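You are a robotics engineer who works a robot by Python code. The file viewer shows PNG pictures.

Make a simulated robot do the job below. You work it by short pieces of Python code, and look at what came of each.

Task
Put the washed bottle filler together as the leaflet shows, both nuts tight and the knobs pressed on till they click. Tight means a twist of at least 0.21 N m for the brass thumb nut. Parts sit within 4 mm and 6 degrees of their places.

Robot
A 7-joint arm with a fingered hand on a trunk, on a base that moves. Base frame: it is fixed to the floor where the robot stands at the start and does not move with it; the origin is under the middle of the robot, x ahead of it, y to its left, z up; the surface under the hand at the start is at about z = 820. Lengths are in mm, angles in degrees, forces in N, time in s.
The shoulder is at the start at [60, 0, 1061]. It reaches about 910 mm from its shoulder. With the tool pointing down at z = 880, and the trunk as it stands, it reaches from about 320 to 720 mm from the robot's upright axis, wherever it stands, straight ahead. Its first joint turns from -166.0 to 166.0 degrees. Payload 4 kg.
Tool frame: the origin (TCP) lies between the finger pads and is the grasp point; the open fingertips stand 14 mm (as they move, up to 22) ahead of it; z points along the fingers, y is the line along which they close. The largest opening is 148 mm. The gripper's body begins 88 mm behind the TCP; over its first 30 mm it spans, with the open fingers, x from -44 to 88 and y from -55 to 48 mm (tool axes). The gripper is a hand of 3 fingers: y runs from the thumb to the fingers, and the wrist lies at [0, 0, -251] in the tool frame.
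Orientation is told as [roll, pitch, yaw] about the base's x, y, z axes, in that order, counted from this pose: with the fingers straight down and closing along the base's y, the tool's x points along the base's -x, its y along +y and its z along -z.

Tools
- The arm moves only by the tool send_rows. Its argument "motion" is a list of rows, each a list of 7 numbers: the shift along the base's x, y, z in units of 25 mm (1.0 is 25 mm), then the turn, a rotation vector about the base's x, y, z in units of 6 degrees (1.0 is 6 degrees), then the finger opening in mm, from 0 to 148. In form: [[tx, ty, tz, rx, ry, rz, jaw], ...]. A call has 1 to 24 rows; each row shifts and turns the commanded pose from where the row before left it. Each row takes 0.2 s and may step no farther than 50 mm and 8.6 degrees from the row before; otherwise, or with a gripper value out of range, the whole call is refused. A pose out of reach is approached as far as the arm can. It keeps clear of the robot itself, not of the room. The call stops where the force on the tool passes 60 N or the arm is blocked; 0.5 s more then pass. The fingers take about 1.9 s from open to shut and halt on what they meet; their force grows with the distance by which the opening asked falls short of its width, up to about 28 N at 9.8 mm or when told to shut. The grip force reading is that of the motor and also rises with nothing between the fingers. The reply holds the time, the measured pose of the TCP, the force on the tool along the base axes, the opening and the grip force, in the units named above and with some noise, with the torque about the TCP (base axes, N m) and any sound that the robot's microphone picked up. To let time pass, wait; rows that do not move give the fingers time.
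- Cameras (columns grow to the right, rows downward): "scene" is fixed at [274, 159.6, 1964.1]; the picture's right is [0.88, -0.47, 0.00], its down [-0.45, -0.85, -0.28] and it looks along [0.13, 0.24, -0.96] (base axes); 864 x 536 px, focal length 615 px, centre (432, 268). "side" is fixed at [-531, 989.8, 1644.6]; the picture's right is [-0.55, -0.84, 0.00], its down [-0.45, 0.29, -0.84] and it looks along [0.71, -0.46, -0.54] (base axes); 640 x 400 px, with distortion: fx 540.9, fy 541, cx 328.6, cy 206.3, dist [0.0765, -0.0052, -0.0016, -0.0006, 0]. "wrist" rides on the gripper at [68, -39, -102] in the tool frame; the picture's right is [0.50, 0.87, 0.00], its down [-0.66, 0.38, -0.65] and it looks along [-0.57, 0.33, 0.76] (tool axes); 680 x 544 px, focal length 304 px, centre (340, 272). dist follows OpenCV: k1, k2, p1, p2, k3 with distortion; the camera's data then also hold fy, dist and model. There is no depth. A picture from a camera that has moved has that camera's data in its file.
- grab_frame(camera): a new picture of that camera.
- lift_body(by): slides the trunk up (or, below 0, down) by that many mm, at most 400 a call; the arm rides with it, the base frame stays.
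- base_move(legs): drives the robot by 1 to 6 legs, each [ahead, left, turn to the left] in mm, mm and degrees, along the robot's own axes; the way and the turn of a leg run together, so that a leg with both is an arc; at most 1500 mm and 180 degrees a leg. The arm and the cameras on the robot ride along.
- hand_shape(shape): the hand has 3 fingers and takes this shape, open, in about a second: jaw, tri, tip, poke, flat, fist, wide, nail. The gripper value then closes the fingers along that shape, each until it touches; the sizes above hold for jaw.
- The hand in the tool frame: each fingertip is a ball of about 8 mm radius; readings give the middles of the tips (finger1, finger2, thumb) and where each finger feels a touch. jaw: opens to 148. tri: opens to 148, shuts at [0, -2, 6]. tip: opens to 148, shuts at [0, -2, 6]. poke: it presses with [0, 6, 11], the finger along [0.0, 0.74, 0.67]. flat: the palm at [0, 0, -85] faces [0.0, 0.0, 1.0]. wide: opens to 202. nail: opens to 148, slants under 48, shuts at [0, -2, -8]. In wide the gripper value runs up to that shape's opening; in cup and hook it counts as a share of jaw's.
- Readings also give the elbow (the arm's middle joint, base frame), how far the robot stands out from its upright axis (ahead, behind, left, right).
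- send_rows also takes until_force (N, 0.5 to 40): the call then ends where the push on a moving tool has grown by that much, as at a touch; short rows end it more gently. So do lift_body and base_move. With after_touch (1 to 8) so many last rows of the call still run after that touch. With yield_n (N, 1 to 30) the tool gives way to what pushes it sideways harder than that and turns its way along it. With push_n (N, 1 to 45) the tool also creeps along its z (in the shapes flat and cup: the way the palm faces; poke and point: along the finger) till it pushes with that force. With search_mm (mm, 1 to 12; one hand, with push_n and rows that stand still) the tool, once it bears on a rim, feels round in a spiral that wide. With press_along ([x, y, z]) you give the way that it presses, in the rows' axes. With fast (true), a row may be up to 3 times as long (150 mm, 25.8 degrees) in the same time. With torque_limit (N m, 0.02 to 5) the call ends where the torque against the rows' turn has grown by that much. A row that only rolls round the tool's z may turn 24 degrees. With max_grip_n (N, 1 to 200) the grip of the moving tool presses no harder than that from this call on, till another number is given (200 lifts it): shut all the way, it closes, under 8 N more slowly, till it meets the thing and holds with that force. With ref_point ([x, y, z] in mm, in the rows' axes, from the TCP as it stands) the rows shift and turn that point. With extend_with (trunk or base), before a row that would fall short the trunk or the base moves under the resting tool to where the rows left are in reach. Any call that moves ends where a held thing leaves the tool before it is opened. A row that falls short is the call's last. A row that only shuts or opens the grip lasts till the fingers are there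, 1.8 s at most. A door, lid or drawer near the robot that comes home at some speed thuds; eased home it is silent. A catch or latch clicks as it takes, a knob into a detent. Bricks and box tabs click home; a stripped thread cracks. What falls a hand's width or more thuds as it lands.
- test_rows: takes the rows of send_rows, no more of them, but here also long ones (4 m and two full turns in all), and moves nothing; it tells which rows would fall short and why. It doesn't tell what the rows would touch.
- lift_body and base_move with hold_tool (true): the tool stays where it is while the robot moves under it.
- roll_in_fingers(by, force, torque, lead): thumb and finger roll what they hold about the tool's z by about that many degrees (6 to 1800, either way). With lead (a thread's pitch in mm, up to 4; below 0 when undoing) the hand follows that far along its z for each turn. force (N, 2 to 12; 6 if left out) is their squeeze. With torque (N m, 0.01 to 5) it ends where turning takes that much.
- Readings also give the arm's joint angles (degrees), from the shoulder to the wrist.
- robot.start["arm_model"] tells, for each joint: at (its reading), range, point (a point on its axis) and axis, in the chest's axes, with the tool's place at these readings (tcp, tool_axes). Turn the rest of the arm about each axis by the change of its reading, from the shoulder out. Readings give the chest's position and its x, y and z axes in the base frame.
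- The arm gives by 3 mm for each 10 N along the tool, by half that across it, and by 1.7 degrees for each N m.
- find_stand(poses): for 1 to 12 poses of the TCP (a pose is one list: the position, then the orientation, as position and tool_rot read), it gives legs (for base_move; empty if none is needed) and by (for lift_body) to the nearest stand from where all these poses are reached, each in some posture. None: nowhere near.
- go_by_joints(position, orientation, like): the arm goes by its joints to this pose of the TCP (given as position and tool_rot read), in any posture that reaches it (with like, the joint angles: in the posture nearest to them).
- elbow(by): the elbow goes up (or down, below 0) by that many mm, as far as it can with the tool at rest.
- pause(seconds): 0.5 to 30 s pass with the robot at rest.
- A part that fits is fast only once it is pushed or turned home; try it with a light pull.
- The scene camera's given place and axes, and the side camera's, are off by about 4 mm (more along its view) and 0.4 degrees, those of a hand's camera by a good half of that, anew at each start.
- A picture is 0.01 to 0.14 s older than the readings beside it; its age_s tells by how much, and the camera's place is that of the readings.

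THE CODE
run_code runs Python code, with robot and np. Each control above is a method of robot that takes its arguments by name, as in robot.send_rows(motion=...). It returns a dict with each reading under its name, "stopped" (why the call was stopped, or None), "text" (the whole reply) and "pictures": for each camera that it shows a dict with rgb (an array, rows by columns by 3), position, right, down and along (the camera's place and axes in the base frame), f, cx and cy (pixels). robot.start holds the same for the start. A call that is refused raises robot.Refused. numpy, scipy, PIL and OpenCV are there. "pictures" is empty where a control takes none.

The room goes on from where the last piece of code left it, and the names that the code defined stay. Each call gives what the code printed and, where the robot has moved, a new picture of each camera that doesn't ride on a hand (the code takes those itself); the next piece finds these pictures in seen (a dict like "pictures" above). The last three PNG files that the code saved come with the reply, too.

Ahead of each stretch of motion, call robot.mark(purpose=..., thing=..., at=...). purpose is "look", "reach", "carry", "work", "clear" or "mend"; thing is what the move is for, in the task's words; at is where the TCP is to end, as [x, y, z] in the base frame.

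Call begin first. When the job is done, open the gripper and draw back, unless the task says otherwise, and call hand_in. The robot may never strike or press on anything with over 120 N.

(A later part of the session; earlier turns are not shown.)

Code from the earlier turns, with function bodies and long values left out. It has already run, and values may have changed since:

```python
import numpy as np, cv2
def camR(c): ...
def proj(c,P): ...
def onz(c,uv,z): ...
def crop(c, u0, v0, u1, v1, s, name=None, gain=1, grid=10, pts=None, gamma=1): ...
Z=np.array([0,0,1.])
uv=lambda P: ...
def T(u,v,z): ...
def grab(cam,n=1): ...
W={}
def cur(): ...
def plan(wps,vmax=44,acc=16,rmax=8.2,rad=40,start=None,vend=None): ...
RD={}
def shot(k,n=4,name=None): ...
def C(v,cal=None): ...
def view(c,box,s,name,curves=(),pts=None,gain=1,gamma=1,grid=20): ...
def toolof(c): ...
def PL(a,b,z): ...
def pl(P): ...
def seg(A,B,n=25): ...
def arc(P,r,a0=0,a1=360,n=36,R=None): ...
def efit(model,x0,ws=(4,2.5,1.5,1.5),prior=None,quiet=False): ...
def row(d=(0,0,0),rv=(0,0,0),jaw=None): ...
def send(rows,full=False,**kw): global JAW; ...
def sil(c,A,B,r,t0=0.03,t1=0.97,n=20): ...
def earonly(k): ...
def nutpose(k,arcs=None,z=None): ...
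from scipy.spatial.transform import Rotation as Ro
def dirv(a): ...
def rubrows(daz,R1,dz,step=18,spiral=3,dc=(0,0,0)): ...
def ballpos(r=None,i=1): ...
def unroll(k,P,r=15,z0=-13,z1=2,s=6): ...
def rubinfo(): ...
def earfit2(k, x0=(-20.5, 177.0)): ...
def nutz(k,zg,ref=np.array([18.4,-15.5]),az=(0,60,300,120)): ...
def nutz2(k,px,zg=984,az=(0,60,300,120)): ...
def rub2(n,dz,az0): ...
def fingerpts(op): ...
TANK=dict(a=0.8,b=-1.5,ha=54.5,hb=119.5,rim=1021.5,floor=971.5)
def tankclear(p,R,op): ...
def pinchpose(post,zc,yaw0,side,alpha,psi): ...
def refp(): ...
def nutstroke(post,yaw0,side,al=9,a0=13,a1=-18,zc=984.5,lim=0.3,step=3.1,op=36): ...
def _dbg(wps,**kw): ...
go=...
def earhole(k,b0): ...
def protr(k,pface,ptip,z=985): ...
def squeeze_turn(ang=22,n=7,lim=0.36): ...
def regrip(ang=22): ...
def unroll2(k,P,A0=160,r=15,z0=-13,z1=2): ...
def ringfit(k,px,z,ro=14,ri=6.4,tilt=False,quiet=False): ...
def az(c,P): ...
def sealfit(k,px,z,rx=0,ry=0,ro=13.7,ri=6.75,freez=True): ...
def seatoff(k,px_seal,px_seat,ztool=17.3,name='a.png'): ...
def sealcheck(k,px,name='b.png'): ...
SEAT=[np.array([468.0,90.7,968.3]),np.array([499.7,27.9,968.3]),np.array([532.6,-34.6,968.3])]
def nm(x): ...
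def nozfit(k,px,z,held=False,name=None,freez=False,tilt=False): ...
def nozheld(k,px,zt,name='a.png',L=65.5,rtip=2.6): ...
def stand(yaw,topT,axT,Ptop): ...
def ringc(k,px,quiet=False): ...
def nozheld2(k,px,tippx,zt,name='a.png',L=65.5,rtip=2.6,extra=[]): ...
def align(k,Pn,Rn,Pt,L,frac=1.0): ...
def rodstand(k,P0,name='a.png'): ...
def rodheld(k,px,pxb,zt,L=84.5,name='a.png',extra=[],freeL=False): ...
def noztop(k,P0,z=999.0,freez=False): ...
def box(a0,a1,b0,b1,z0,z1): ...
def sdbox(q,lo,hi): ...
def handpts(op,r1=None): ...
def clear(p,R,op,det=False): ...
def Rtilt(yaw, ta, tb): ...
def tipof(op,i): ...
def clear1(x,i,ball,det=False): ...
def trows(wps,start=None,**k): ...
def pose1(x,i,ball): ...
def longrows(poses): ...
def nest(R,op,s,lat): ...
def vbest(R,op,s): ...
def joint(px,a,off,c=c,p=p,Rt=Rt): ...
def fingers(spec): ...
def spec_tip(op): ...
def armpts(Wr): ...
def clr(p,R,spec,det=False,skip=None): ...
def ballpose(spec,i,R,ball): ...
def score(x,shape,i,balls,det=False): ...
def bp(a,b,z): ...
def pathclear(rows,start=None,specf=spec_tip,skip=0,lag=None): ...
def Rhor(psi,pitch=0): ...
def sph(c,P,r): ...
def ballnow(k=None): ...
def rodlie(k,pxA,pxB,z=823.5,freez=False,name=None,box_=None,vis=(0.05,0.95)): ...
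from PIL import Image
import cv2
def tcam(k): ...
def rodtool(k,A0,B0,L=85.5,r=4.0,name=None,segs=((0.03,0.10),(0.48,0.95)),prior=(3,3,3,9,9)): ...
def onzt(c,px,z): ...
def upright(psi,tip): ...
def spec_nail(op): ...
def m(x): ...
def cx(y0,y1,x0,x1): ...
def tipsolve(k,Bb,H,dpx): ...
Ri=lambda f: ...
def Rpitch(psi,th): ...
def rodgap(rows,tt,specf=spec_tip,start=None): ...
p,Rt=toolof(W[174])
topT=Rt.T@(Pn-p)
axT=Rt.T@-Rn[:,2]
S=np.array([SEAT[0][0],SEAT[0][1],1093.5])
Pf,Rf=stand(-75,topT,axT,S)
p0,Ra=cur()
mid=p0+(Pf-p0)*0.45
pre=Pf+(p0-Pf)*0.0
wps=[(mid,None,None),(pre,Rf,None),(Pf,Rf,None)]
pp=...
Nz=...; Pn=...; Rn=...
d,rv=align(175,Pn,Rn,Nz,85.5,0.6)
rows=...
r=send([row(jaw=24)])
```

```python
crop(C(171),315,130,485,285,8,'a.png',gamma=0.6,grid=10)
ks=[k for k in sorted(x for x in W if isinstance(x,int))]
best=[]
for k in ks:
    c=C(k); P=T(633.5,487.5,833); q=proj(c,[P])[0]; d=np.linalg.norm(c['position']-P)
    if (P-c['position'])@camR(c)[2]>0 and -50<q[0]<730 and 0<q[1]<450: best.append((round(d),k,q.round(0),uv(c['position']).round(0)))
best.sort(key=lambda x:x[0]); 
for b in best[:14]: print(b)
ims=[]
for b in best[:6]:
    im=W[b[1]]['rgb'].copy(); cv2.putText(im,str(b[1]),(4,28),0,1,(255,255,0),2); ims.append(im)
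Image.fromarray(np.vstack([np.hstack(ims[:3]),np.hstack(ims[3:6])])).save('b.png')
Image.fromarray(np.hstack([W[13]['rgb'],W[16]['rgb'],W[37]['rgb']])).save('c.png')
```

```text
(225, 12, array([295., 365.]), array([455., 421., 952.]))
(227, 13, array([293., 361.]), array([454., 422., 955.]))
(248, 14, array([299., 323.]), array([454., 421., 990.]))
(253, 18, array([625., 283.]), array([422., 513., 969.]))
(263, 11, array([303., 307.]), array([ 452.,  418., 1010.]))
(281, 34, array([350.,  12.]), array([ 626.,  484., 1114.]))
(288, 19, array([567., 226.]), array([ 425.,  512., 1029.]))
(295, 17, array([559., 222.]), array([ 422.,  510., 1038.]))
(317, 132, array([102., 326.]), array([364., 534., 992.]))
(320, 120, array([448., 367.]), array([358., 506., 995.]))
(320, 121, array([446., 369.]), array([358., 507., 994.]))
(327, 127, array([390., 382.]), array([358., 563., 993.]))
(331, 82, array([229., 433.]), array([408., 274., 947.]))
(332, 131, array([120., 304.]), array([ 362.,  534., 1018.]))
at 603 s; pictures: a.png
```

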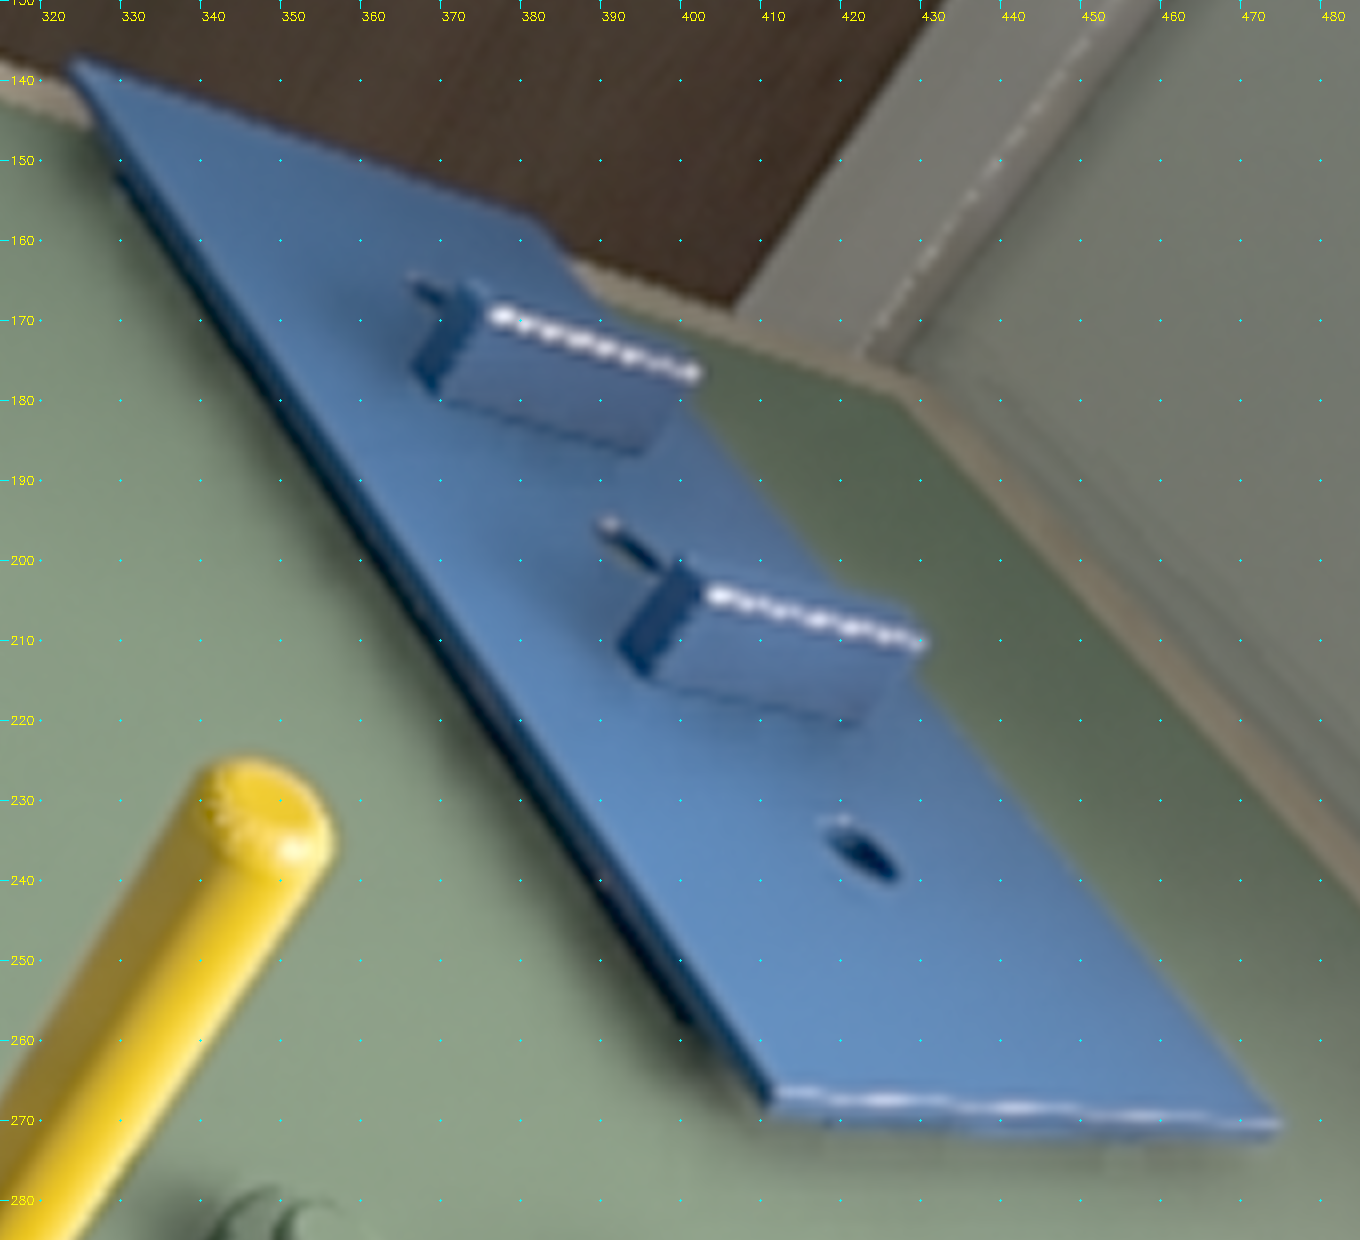

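View /b.png

```text
The path /b.png does not exist. Please provide a valid path.
```

```python
import os; print(os.getcwd(), os.listdir('.'))
Image.fromarray(np.vstack([np.hstack(ims[:3]),np.hstack(ims[3:6])])).save('b1.png')
Image.fromarray(np.hstack([W[13]['rgb'],W[16]['rgb'],W[37]['rgb']])).save('c1.png')
```

```text
/workdir/runs/start0 ['mat.png', 'w161.png', 'now.json', '.link', 'leaf.png', '.new', 'a.png', '.mark', 'side2.png', 'c.png', 's.png', 'w.png', '.shown', 'd.png', 'printed.txt', 'w0.png', 'pics', 'o.png', 'side.png', 'b.png']
at 603 s; pictures: none, as the robot has not moved
```

View /workdir/runs/start0/b1.png

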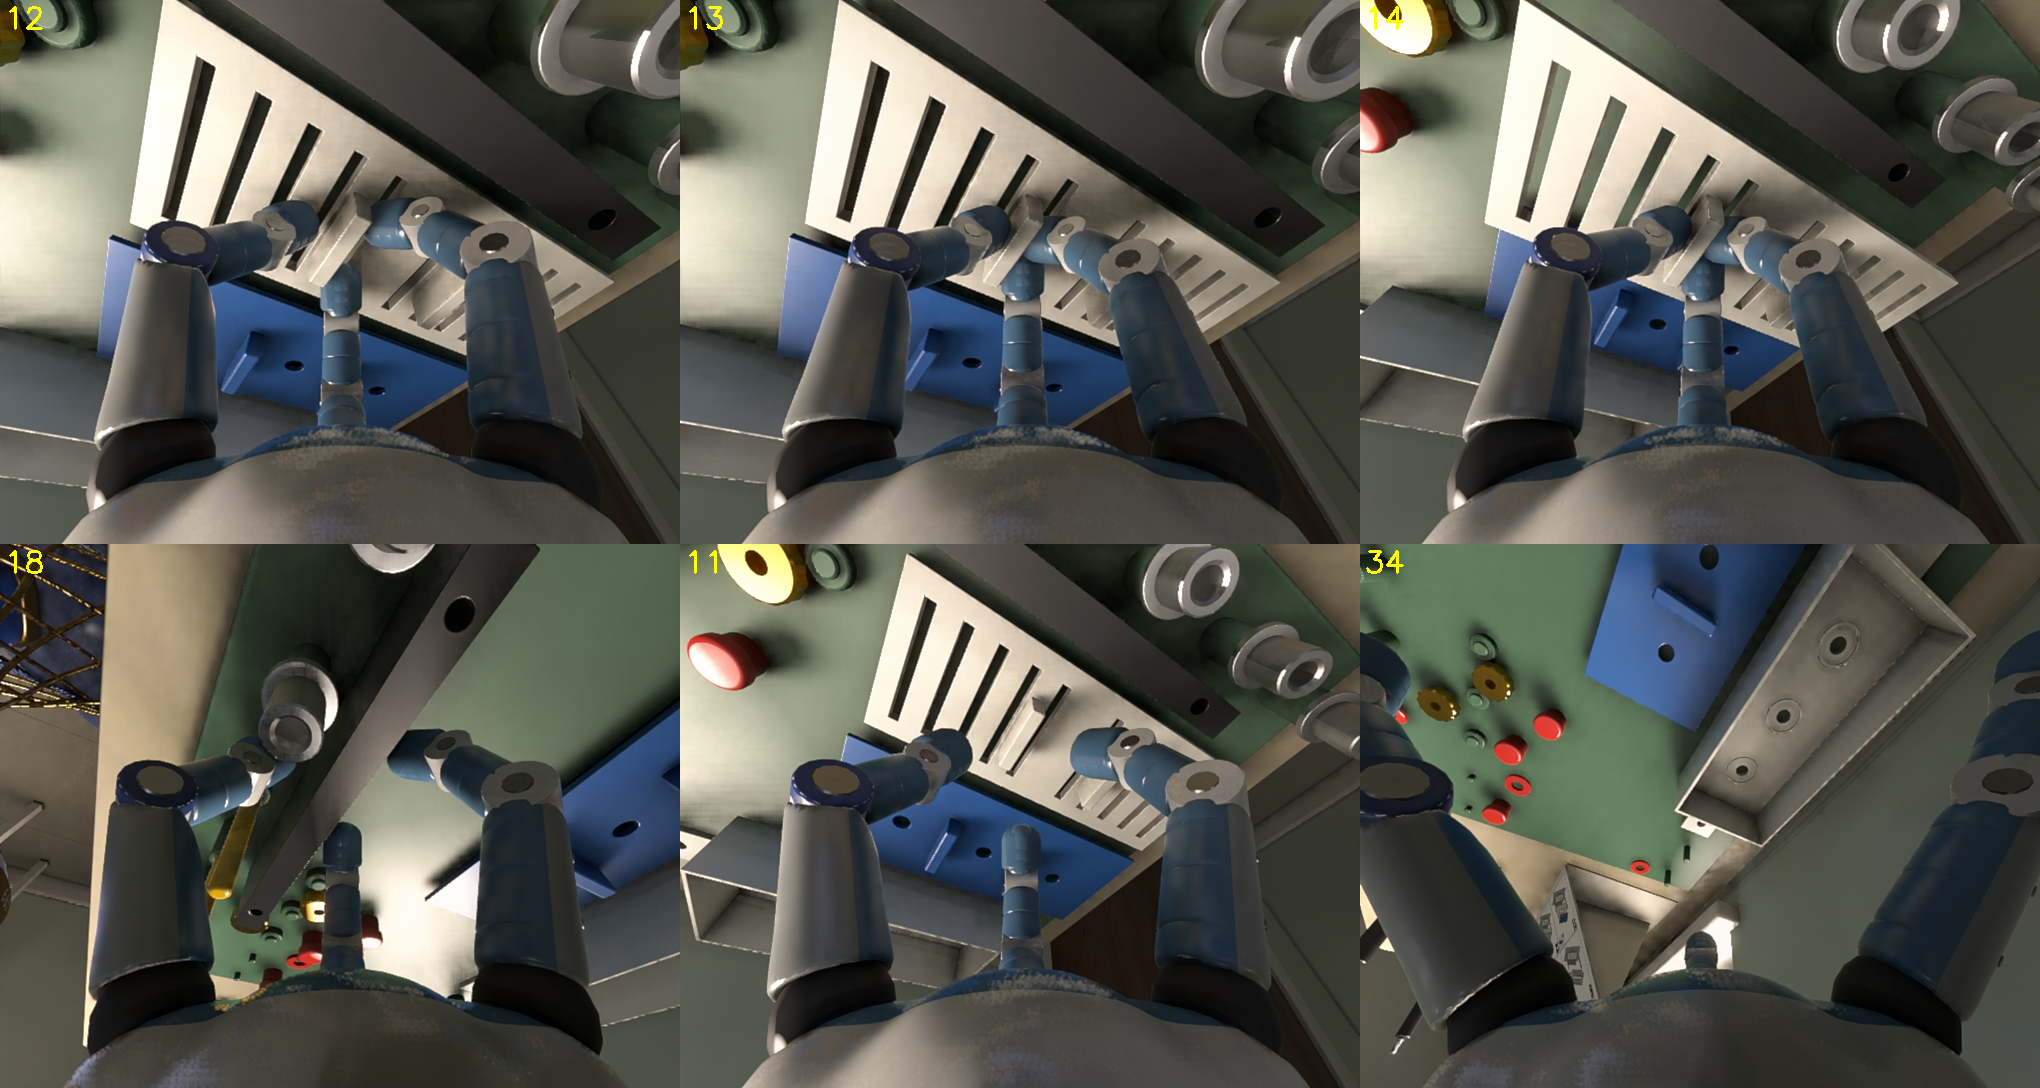

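View /workdir/runs/start0/c1.png

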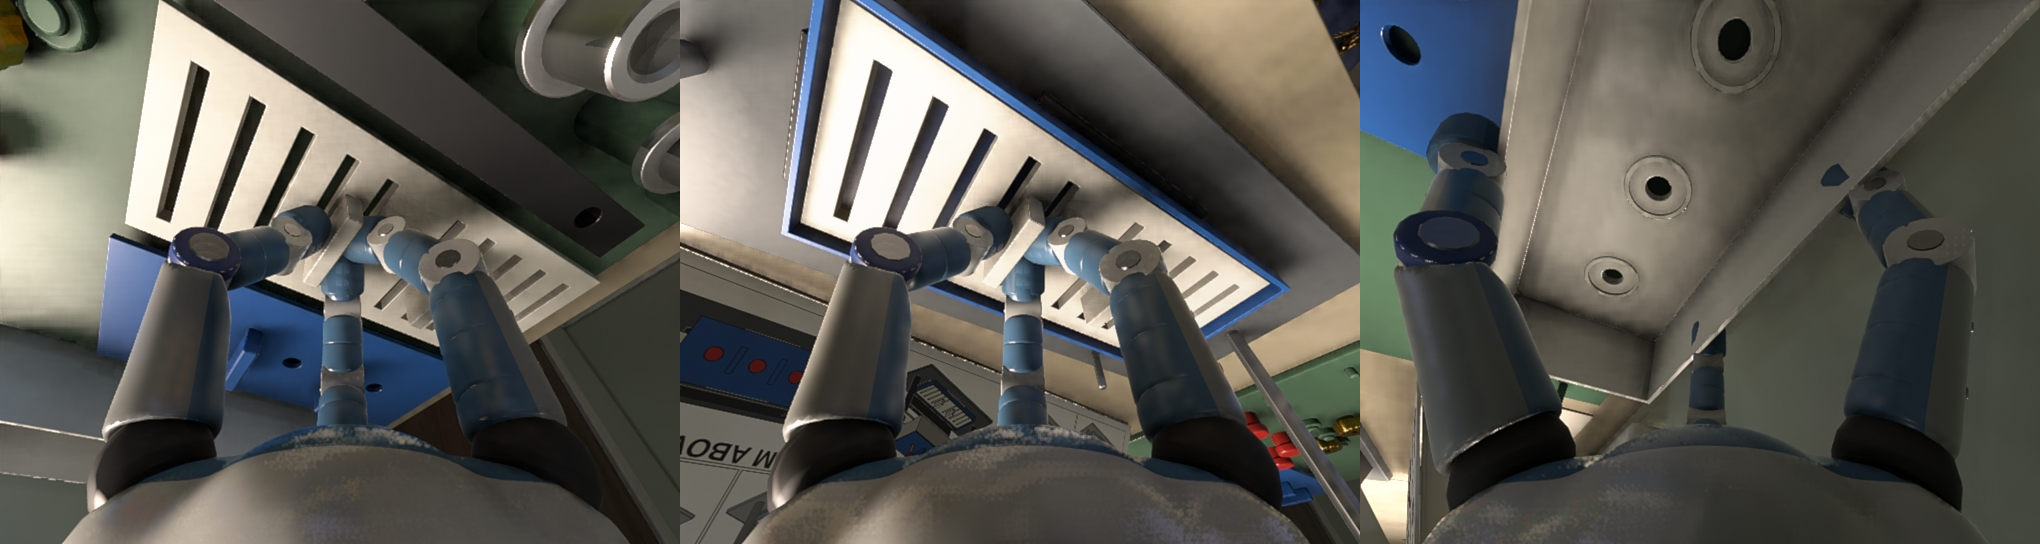

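```python
def lidpts(x,hl=24,ht=4,hh=18,R=None):
    O=np.array(x[:3]); R=Ro.from_euler('z',x[3],degrees=True).as_matrix() if R is None else R
    f=lambda *q: O+R@np.array(q,float)
    cur_=[np.array([f(-54,-120,0),f(54,-120,0),f(54,120,0),f(-54,120,0),f(-54,-120,0)])]
    for b in (-70,0,70): cur_.append(arc(f(0,b,0),6.5,0,359,24,R)[0])
    for b in (-35,35):
        for z in (0,hh): cur_.append(np.array([f(-hl,b-ht,z),f(hl,b-ht,z),f(hl,b+ht,z),f(-hl,b+ht,z),f(-hl,b-ht,z)]))
    return cur_
L0=T(633.5,487.5,833.5)
a=view(C(12),(90,230,480,440),4,None,lidpts([*L0,22]),gamma=0.6)
b=view(C(34),(210,0,440,200),6,None,lidpts([*L0,22]),gamma=0.6)
Image.fromarray(a).save('a.png'); Image.fromarray(b).save('b.png')
```

```text
at 603 s; pictures: a.png, b.png
```

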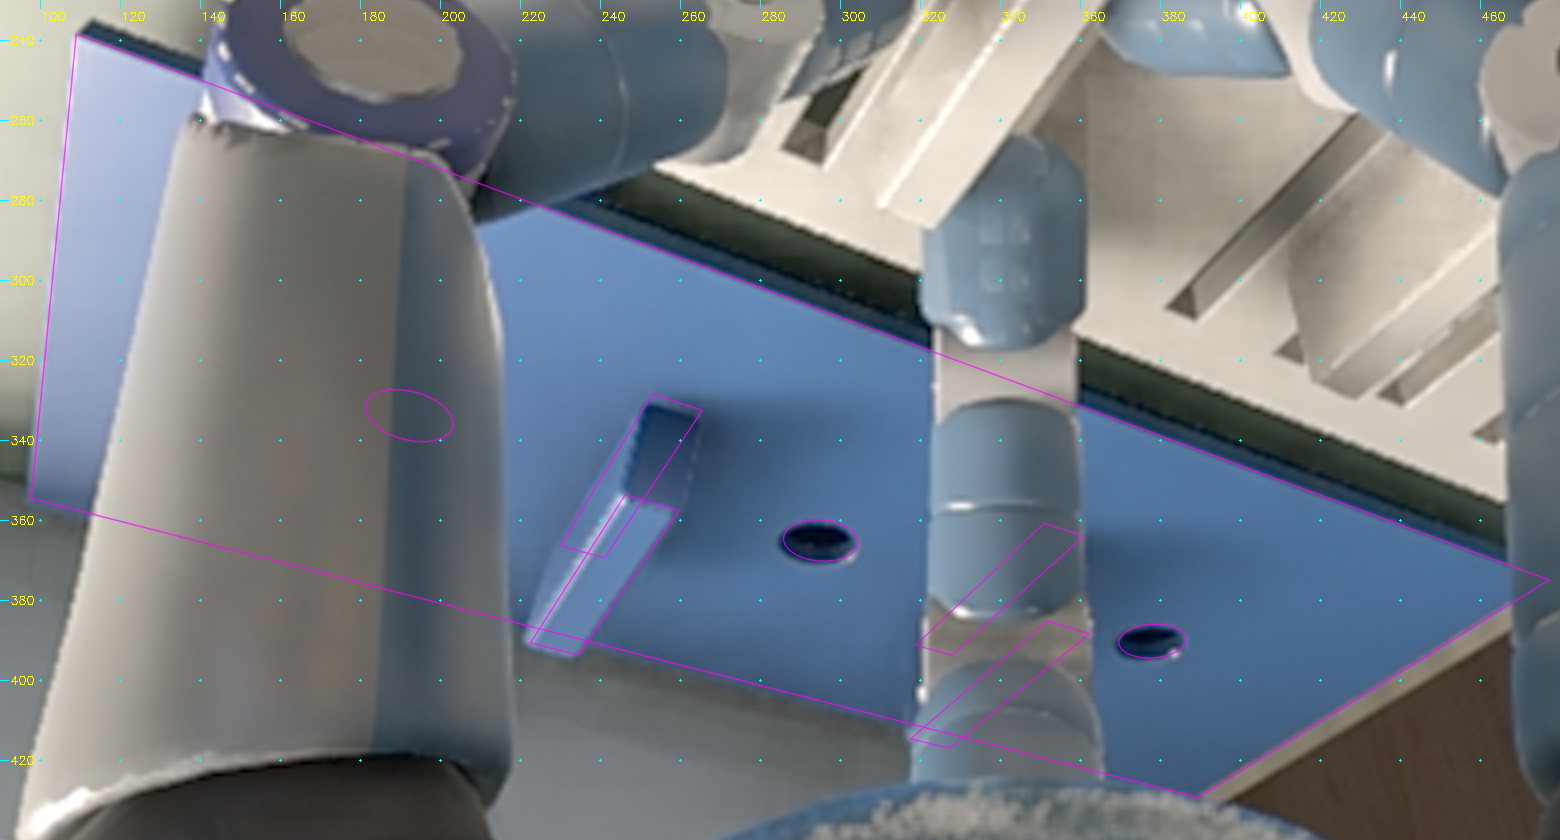

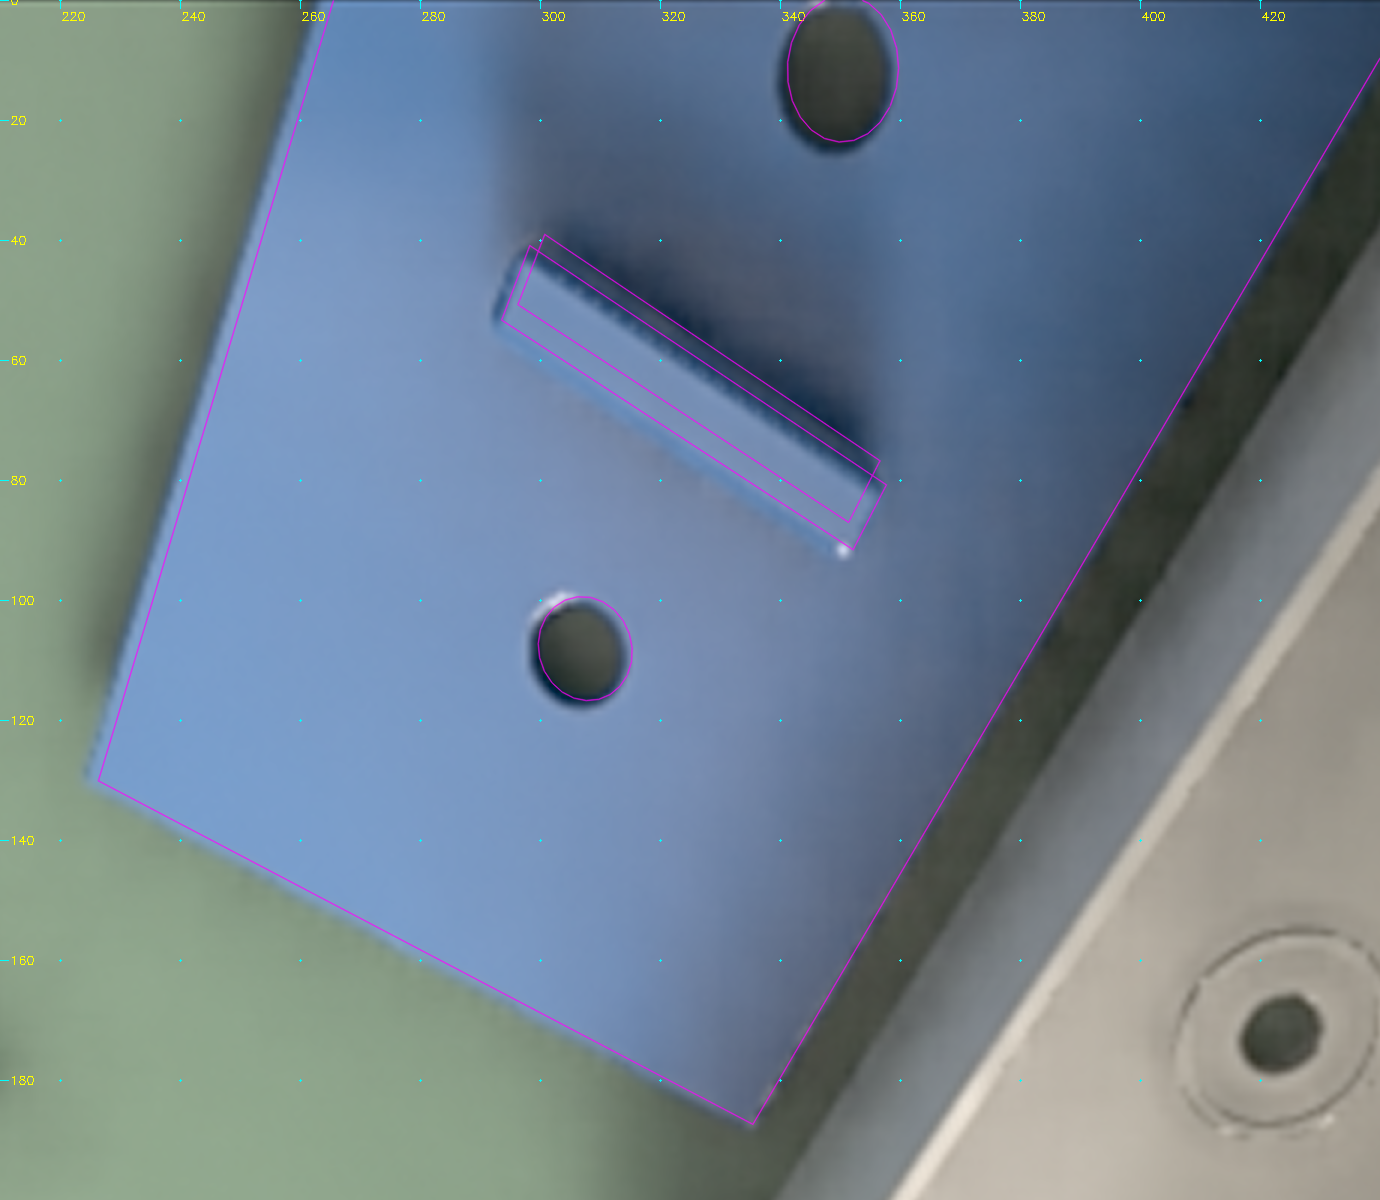

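```python
def gripR(al,be):
    R=np.array([[-1,0,0],[0,1,0],[0,0,-1.]]).T   # tool axes in the lid frame
    return Ro.from_rotvec(np.radians([-be,al,0])).as_matrix()@R   # upper hand leans to +X by al, to +Y by be
def gapfor(s,al,be,h,spec,side):
    R=gripR(al,be); p=np.array([s,0,h])-R@np.array([0,-4.5,6]); F=fingers(spec); Q=F[:,:3]@R.T+p; out=[]
    for y in (-35,35):
        out.append((np.hypot(np.hypot(Q[:,0],Q[:,1]-y),np.maximum(Q[:,2]-39,0))-F[:,3]-4).min())
    out.append((Q[:,2]-F[:,3]).min())
    return np.round(out,1)
held=[spec_tip(0)[0],spec_tip(0)[0],spec_tip(12)[0]]
for s in (8,10,12,14):
    for al in (0,8,12,16,20):
        print(s,al,'held',gapfor(s,al,7,12.5,held,0),'open19',gapfor(s,al,7,12.5,spec_tip(19),0),'open28',gapfor(s,al,7,12.5,spec_tip(28),0))
```

```text
8 0 held [-2.2  7.9  3.5] open19 [-3.8  9.4  2.9] open28 [-5.  10.1  2.6]
8 8 held [0.7 5.2 2.5] open19 [-0.7  8.3  0.8] open28 [-1.6  9.4 -0. ]
8 12 held [2.1 3.7 2. ] open19 [ 1.   6.9 -0.2] open28 [-0.1  8.6 -1.3]
8 16 held [3.6 2.4 1.6] open19 [ 2.5  5.2 -1.3] open28 [ 1.1  7.2 -2.6]
8 20 held [5.1 1.3 1.1] open19 [ 3.7  3.6 -2.3] open28 [ 2.3  5.4 -3.9]
10 0 held [-0.8  6.4  3.5] open19 [-2.1  8.2  2.9] open28 [-3.1  8.9  2.6]
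10 8 held [2.3 3.6 2.5] open19 [1.2 6.9 0.8] open28 [ 0.3  7.9 -0. ]
10 12 held [3.9 2.2 2. ] open19 [ 2.8  5.1 -0.2] open28 [ 1.8  7.1 -1.3]
10 16 held [5.4 1.1 1.6] open19 [ 4.3  3.5 -1.3] open28 [ 3.   5.4 -2.6]
10 20 held [6.8 0.2 1.1] open19 [ 5.4  2.  -2.3] open28 [ 4.2  3.6 -3.9]
12 0 held [0.8 5.  3.5] open19 [-0.3  6.9  2.9] open28 [-1.2  7.6  2.6]
12 8 held [4.1 2.1 2.5] open19 [3.  5.1 0.8] open28 [ 2.3  6.4 -0. ]
12 12 held [5.6 0.9 2. ] open19 [ 4.7  3.4 -0.2] open28 [ 3.7  5.3 -1.3]
12 16 held [ 7.2 -0.   1.6] open19 [ 6.1  1.8 -1.3] open28 [ 4.9  3.6 -2.6]
12 20 held [ 8.6 -0.6  1.1] open19 [ 7.2  0.4 -2.3] open28 [ 6.   1.9 -3.9]
14 0 held [2.4 3.6 3.5] open19 [1.5 5.6 2.9] open28 [0.7 6.3 2.6]
14 8 held [5.8 0.8 2.5] open19 [4.9 3.4 0.8] open28 [ 4.2  5.  -0. ]
14 12 held [ 7.5 -0.3  2. ] open19 [ 6.6  1.7 -0.2] open28 [ 5.6  3.5 -1.3]
14 16 held [ 9.1 -0.9  1.6] open19 [ 7.9  0.2 -1.3] open28 [ 6.8  1.9 -2.6]
14 20 held [10.3 -1.1  1.1] open19 [ 9.  -0.9 -2.3] open28 [ 7.9  0.3 -3.9]
at 603 s; pictures: none, as the robot has not moved
```

```python
print(TANK)
def tankfit(k,segs,z=1018,free_z=False,name=None,x0=(1.5,-0.3,0)):
    c=C(k)
    def pt(x,a,b): t=np.radians(x[2]); return PL(x[0]+a*np.cos(t)-b*np.sin(t),x[1]+a*np.sin(t)+b*np.cos(t),x[3])
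    def m(x): return [(c,seg(pt(x,*s[:2]),pt(x,*s[2:4]),s[4] if len(s)>4 else 20)) for s in segs]
    x=efit(m,[*x0,z],ws=(3,2,1.2,1),prior=[9,9,3,3 if free_z else .01])
    if name: view(c,(0,0,680,544),2,name,[q[1][0] for q in m(x)]+[np.array([pt(x,-54.5,-119.5),pt(x,54.5,-119.5),pt(x,54.5,119.5),pt(x,-54.5,119.5),pt(x,-54.5,-119.5)])],grid=0)
    return x
xt=tankfit(177,[(-50,119.5,50,119.5,30),(-50,117,50,117,30),(54.5,115,54.5,65),(52,115,52,65),(54.5,10,54.5,-70),(52,10,52,-70),(-54.5,115,-54.5,50),(-50,-117,0,-117)],free_z=True,name='b.png')
c=C(177); RT=[]
for P0,px in zip(SEAT,[(343,270),(309.5,360.5),(284,412.5)]):
    Nz=noztop(177,np.r_[P0[:2],999],z=999+xt[3]-1018); zt=Nz[2]+60.5
    Tp=onz(c,px,zt); a0=az(c,Tp)
    def m(x):
        A=np.array([x[0],x[1],zt-1.4]); B=np.array([x[2],x[3],Nz[2]])
        return [(c,arc(A,4,a0+110,a0+250,12))]+sil(c,B,A,4,0.25,0.95,14)
    x=efit(m,[*Tp[:2],*Nz[:2]],ws=(2,1.5,1),prior=[5,5,1,1]); RT.append(m(x))
    print('nozzle',pl(Nz)[:2]-xt[:2],'top',pl(np.r_[x[:2],zt])[:2]-xt[:2],'foot',pl(np.r_[x[2:],zt])[:2]-xt[:2])
view(c,(260,170,380,430),5,'a.png',[q[1][0] for mm in RT for q in mm],gamma=0.8);
```

```text
{'a': 1.5, 'b': -0.3, 'ha': 54.5, 'hb': 119.5, 'rim': 1021.5, 'floor': 971.5}
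fit [   1.56   -1.7    -0.   1017.12] inl 82/180 med 0.25
fit [468.03  90.4  998.12] inl 26/48 med 0.35
fit [470.15  85.15 473.02  82.13] inl 36/40 med 0.09
nozzle [-0.71253703 70.88466798] top [-1.21253703 65.24466798] foot [-2.25370292e-02  6.12546680e+01]
fit [499.11  28.02 998.12] inl 20/48 med 0.41
fit [505.89  20.49 499.15  28.08] inl 32/40 med 0.18
nozzle [-1.34253703  1.19466798] top [ 1.28746297 -8.59533202] foot [-1.28253703  1.22466798]
fit [534.53 -34.77 998.12] inl 25/48 med 0.28
fit [533.33 -39.01 533.98 -35.3 ] inl 29/40 med 0.29
nozzle [  1.70746297 -70.82533202] top [ -1.28253703 -74.06533202] foot [  0.97746297 -71.05533202]
at 603 s; pictures: b.png, a.png
```

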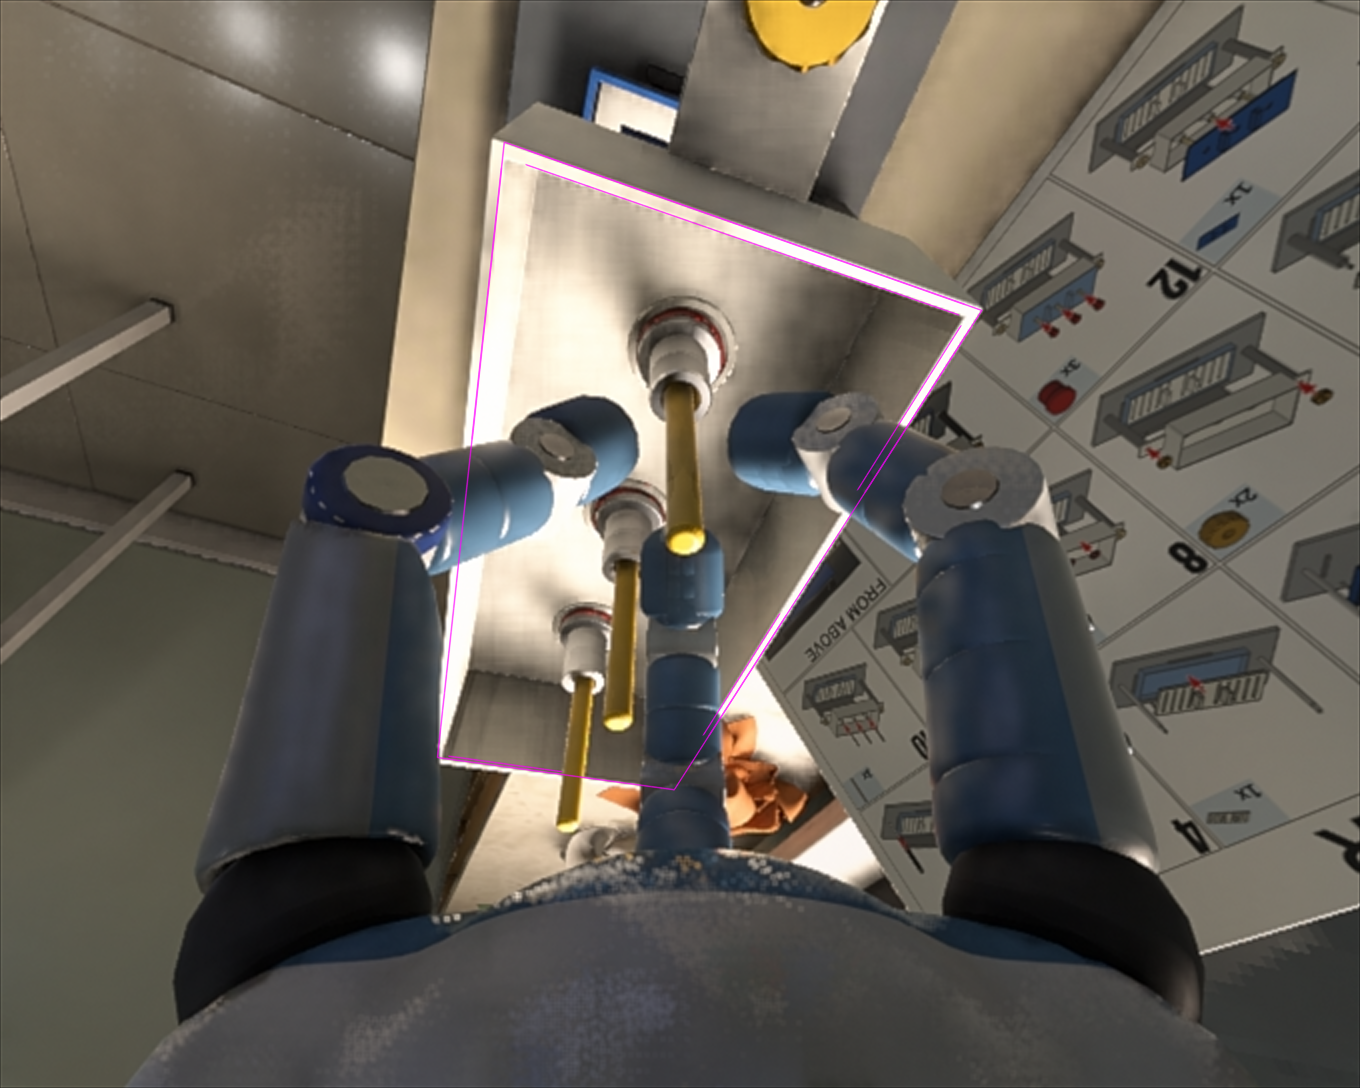

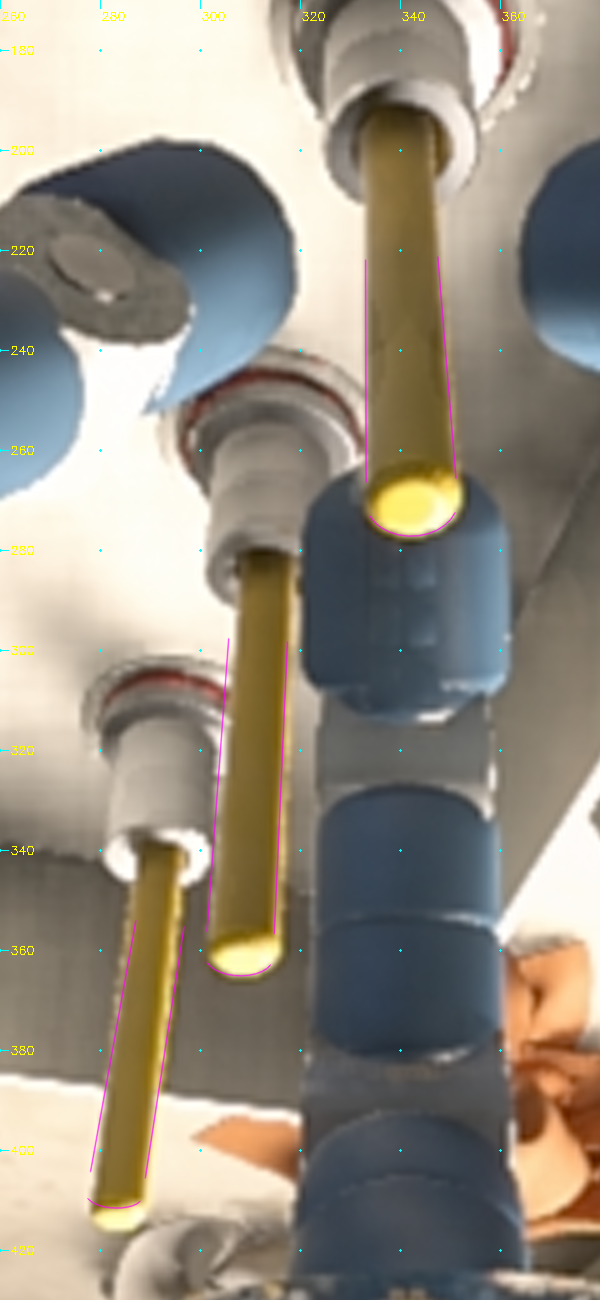

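```python
PINCH=np.array([-1.5,-4.2,9.0]); LG=np.array([-11,35,13.5]); GL=gripR(-6,7)
def lidgrip(O,Rl): R=Rl@GL; return O+Rl@LG-R@PINCH,R
L0=T(633,487.2,833.5); Rl=Ro.from_euler('z',22,degrees=True).as_matrix()
Pg,Rg=lidgrip(L0,Rl); Ph=Pg+Z*24; p0,Ra=cur(); print(Pg,uv(Pg))
rv=Ro.from_matrix(Rg@Ra.T).as_rotvec(); Ri=lambda f: Ro.from_rotvec(rv*f).as_matrix()@Ra
w1=p0+Z*55; w2=w1+(Ph-w1)*0.3; w2[2]=1095
wps=[(w1,None,None),(w2,Ri(0.3),None),(Ph+Z*45,Rg,None),(Ph,Rg,24)]
rows=plan(wps,vmax=46,acc=14,rad=[22,80,35]); print(len(rows),[x[1] for x in pathclear(rows)]); print(rodgap(rows,np.r_[SEAT[0][:2],1062]))
robot.mark(purpose='reach',thing='lid',at=[float(x) for x in Pg])
r=go(wps,vmax=46,acc=14,rad=[22,80,35],full=True)
if r is not None: shot(178,name='w.png')
```

```text
[376.89223077 721.15177326 855.21641707] [619.6 527.5 855.2]
20 [-9.8, 9.5, 31.4, 49.1, 75.2, 93.4, 105.8, 127.9, 153.0, 181.8, 197.3, 181.8, 166.2, 150.4, 134.6, 118.7, 102.7, 79.1, 56.5, 47.1]
[  7.5  13.   27.6  51.7  91.1 132.8 168.1 201.2 234.5 269.9 307.1 345.7
 384.9 424.8 465.3 506.5 548.2 575.  576.7 576.7]
t: 608.1
position: [378.4, 719.9, 880.1]
tool_rot: [-7.0, -5.9, 22.3]
ft_force: [-0.7, 0.3, 0.0]
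torque: [-0.03, -0.01, -0.01]
grip_width: 23.5
grasp_force: 0.0
shape: tip
fingertips: [[18.0, 10.0, 5.9], [-16.8, 9.0, 4.4], [0.1, -20.3, 6.0]]
joint angles: [-37.9, 65.4, 6.3, 53.6, -16.8, 62.2, -41.5]
elbow: [214.3, 463.4, 1251.6]
joints allow a turn about the tool's z of: [240.0, -140.0]
trunk travel left (down, up): [-580.0, 10.0]
robot x, y, heading: [1.7, 164.7, 21.7]
stands out: [612.0, 334.0, 463.0, 327.0]
chest position: [1.2, 164.4, 1143.9]
chest axes: [[0.9281, 0.3723, -0.0001], [-0.3723, 0.9281, -0.0002], [0.0, 0.0002, 1.0]]
at 608 s; pictures: scene, side, w.png
```

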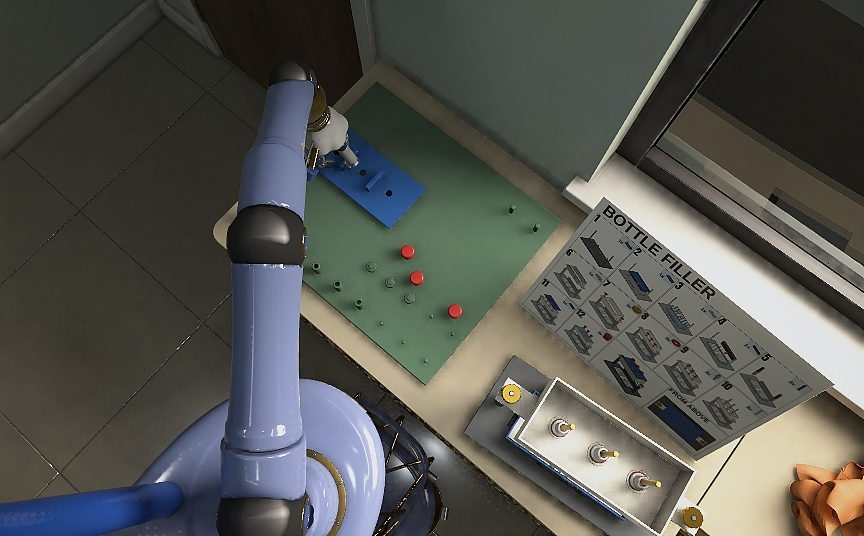

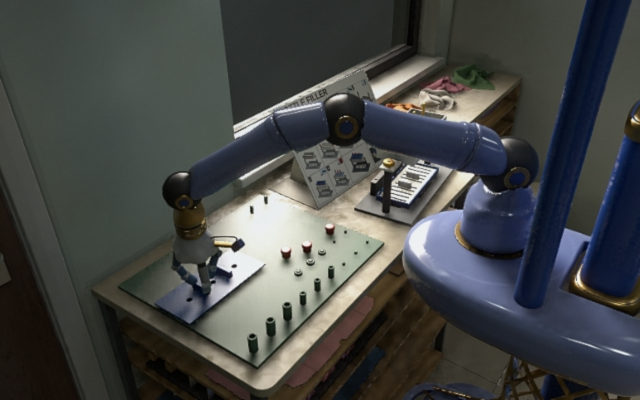

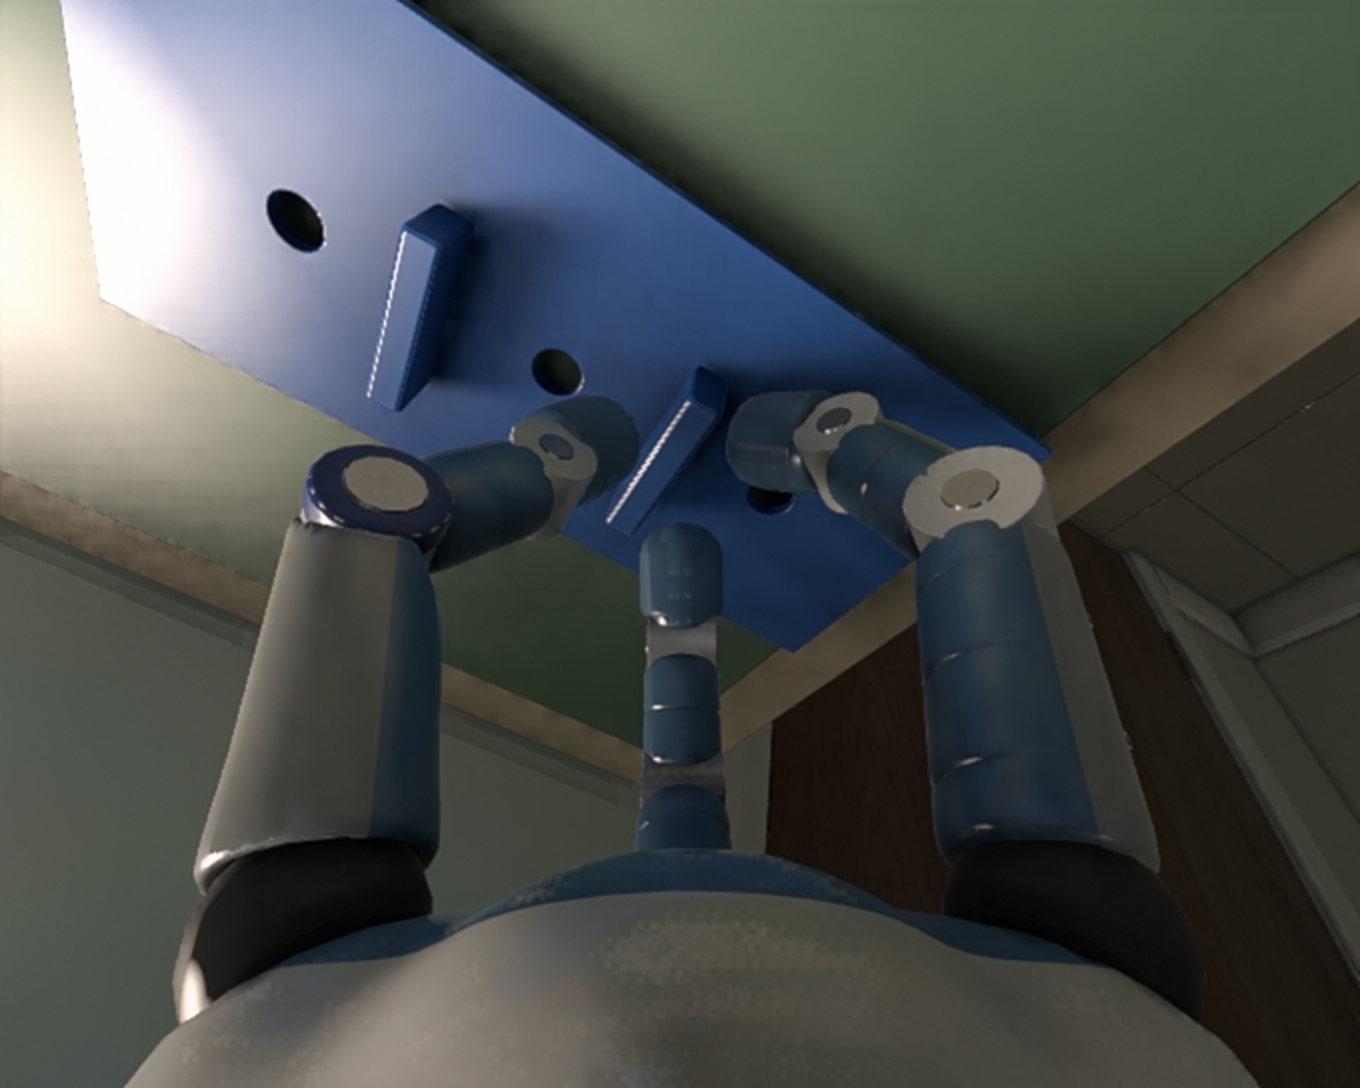

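```python
LD=dict(ha=54.,hb=120.,rh=6.5,pitch=70.)
def lidmodel(c,O,R,vis):
    f=lambda *q: O+R@np.array(q,float); ha,hb=LD['ha'],LD['hb']; out=[]
    for b in vis.get('holes',(-1,0)): out.append((c,arc(f(0,b*LD['pitch'],0),LD['rh'],0,360,30,R)))
    for (b0,b1) in vis.get('front',[(-55,60)]): out.append((c,seg(f(-ha,b0,-3),f(-ha,b1,-3),25)))
    for (b0,b1) in vis.get('back',[(-117,-50),(0,22),(75,117)]): out.append((c,seg(f(ha,b0,0),f(ha,b1,0),14)))
    for (a0,a1) in vis.get('right',[(0,50)]): out.append((c,seg(f(a0,-hb,0),f(a1,-hb,0),16)))
    for (a0,a1) in vis.get('left',[(5,50)]): out.append((c,seg(f(a0,hb,0),f(a1,hb,0),12)))
    return out
def lidfit(k,O0,R0_,vis={},prior=(9,9,9,9,9,9),ws=(4,3,2,1.2,1),name='a.png',dims=False,extra=[]):
    c=C(k)
    def m(x):
        if dims: LD.update(ha=x[6],hb=x[7],rh=x[8])
        return lidmodel(c,np.array(x[:3]),Ro.from_rotvec(np.radians(x[3:6])).as_matrix()@R0_,vis)
    x=efit(m,[*O0,0,0,0]+([LD['ha'],LD['hb'],LD['rh']] if dims else []),ws=ws,prior=list(prior)+([2,2,1] if dims else []))
    O=x[:3]; R=Ro.from_rotvec(np.radians(x[3:6])).as_matrix()@R0_; mm=m(x)
    if name: view(c,(0,0,680,400),2.2,name,[q[1][0] for q in mm]+lidpts([*O,0],R=R)[4:]+extra,grid=0,gamma=0.7)
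    return O,R
O,Rl2=lidfit(178,L0,Rl,prior=(9,9,9,.3,.3,3),dims=True); print(uv(O),Ro.from_matrix(Rl2).as_euler('xyz',degrees=True),LD)
SC=grab('scene',6); cs=C(SC)
cu=[]
for S_ in SEAT: cu+=[arc(np.r_[S_[:2],1060],4)[0],arc(np.r_[S_[:2],999],8.6)[0]]
cu.append(np.array([PL(1.5+a,-.3+b,1018) for a,b in ((-54.5,-119.5),(54.5,-119.5),(54.5,119.5),(-54.5,119.5),(-54.5,-119.5))]))
view(cs,(540,405,675,505),10,'b.png',cu,grid=10);
```

```text
fit [ 4.0622e+02  6.8904e+02  8.3399e+02  1.6000e-01 -5.8000e-01 -1.4000e-01
  5.3800e+01  1.1937e+02  6.8300e+00] inl 142/155 med 0.11
[634.8 486.7 834. ] [-0.06649879 -0.59494356 21.86032608] {'ha': np.float64(53.8030535141199), 'hb': np.float64(119.3742505935167), 'rh': np.float64(6.8341366587136365), 'pitch': 70.0}
at 608 s; pictures: a.png, b.png
```

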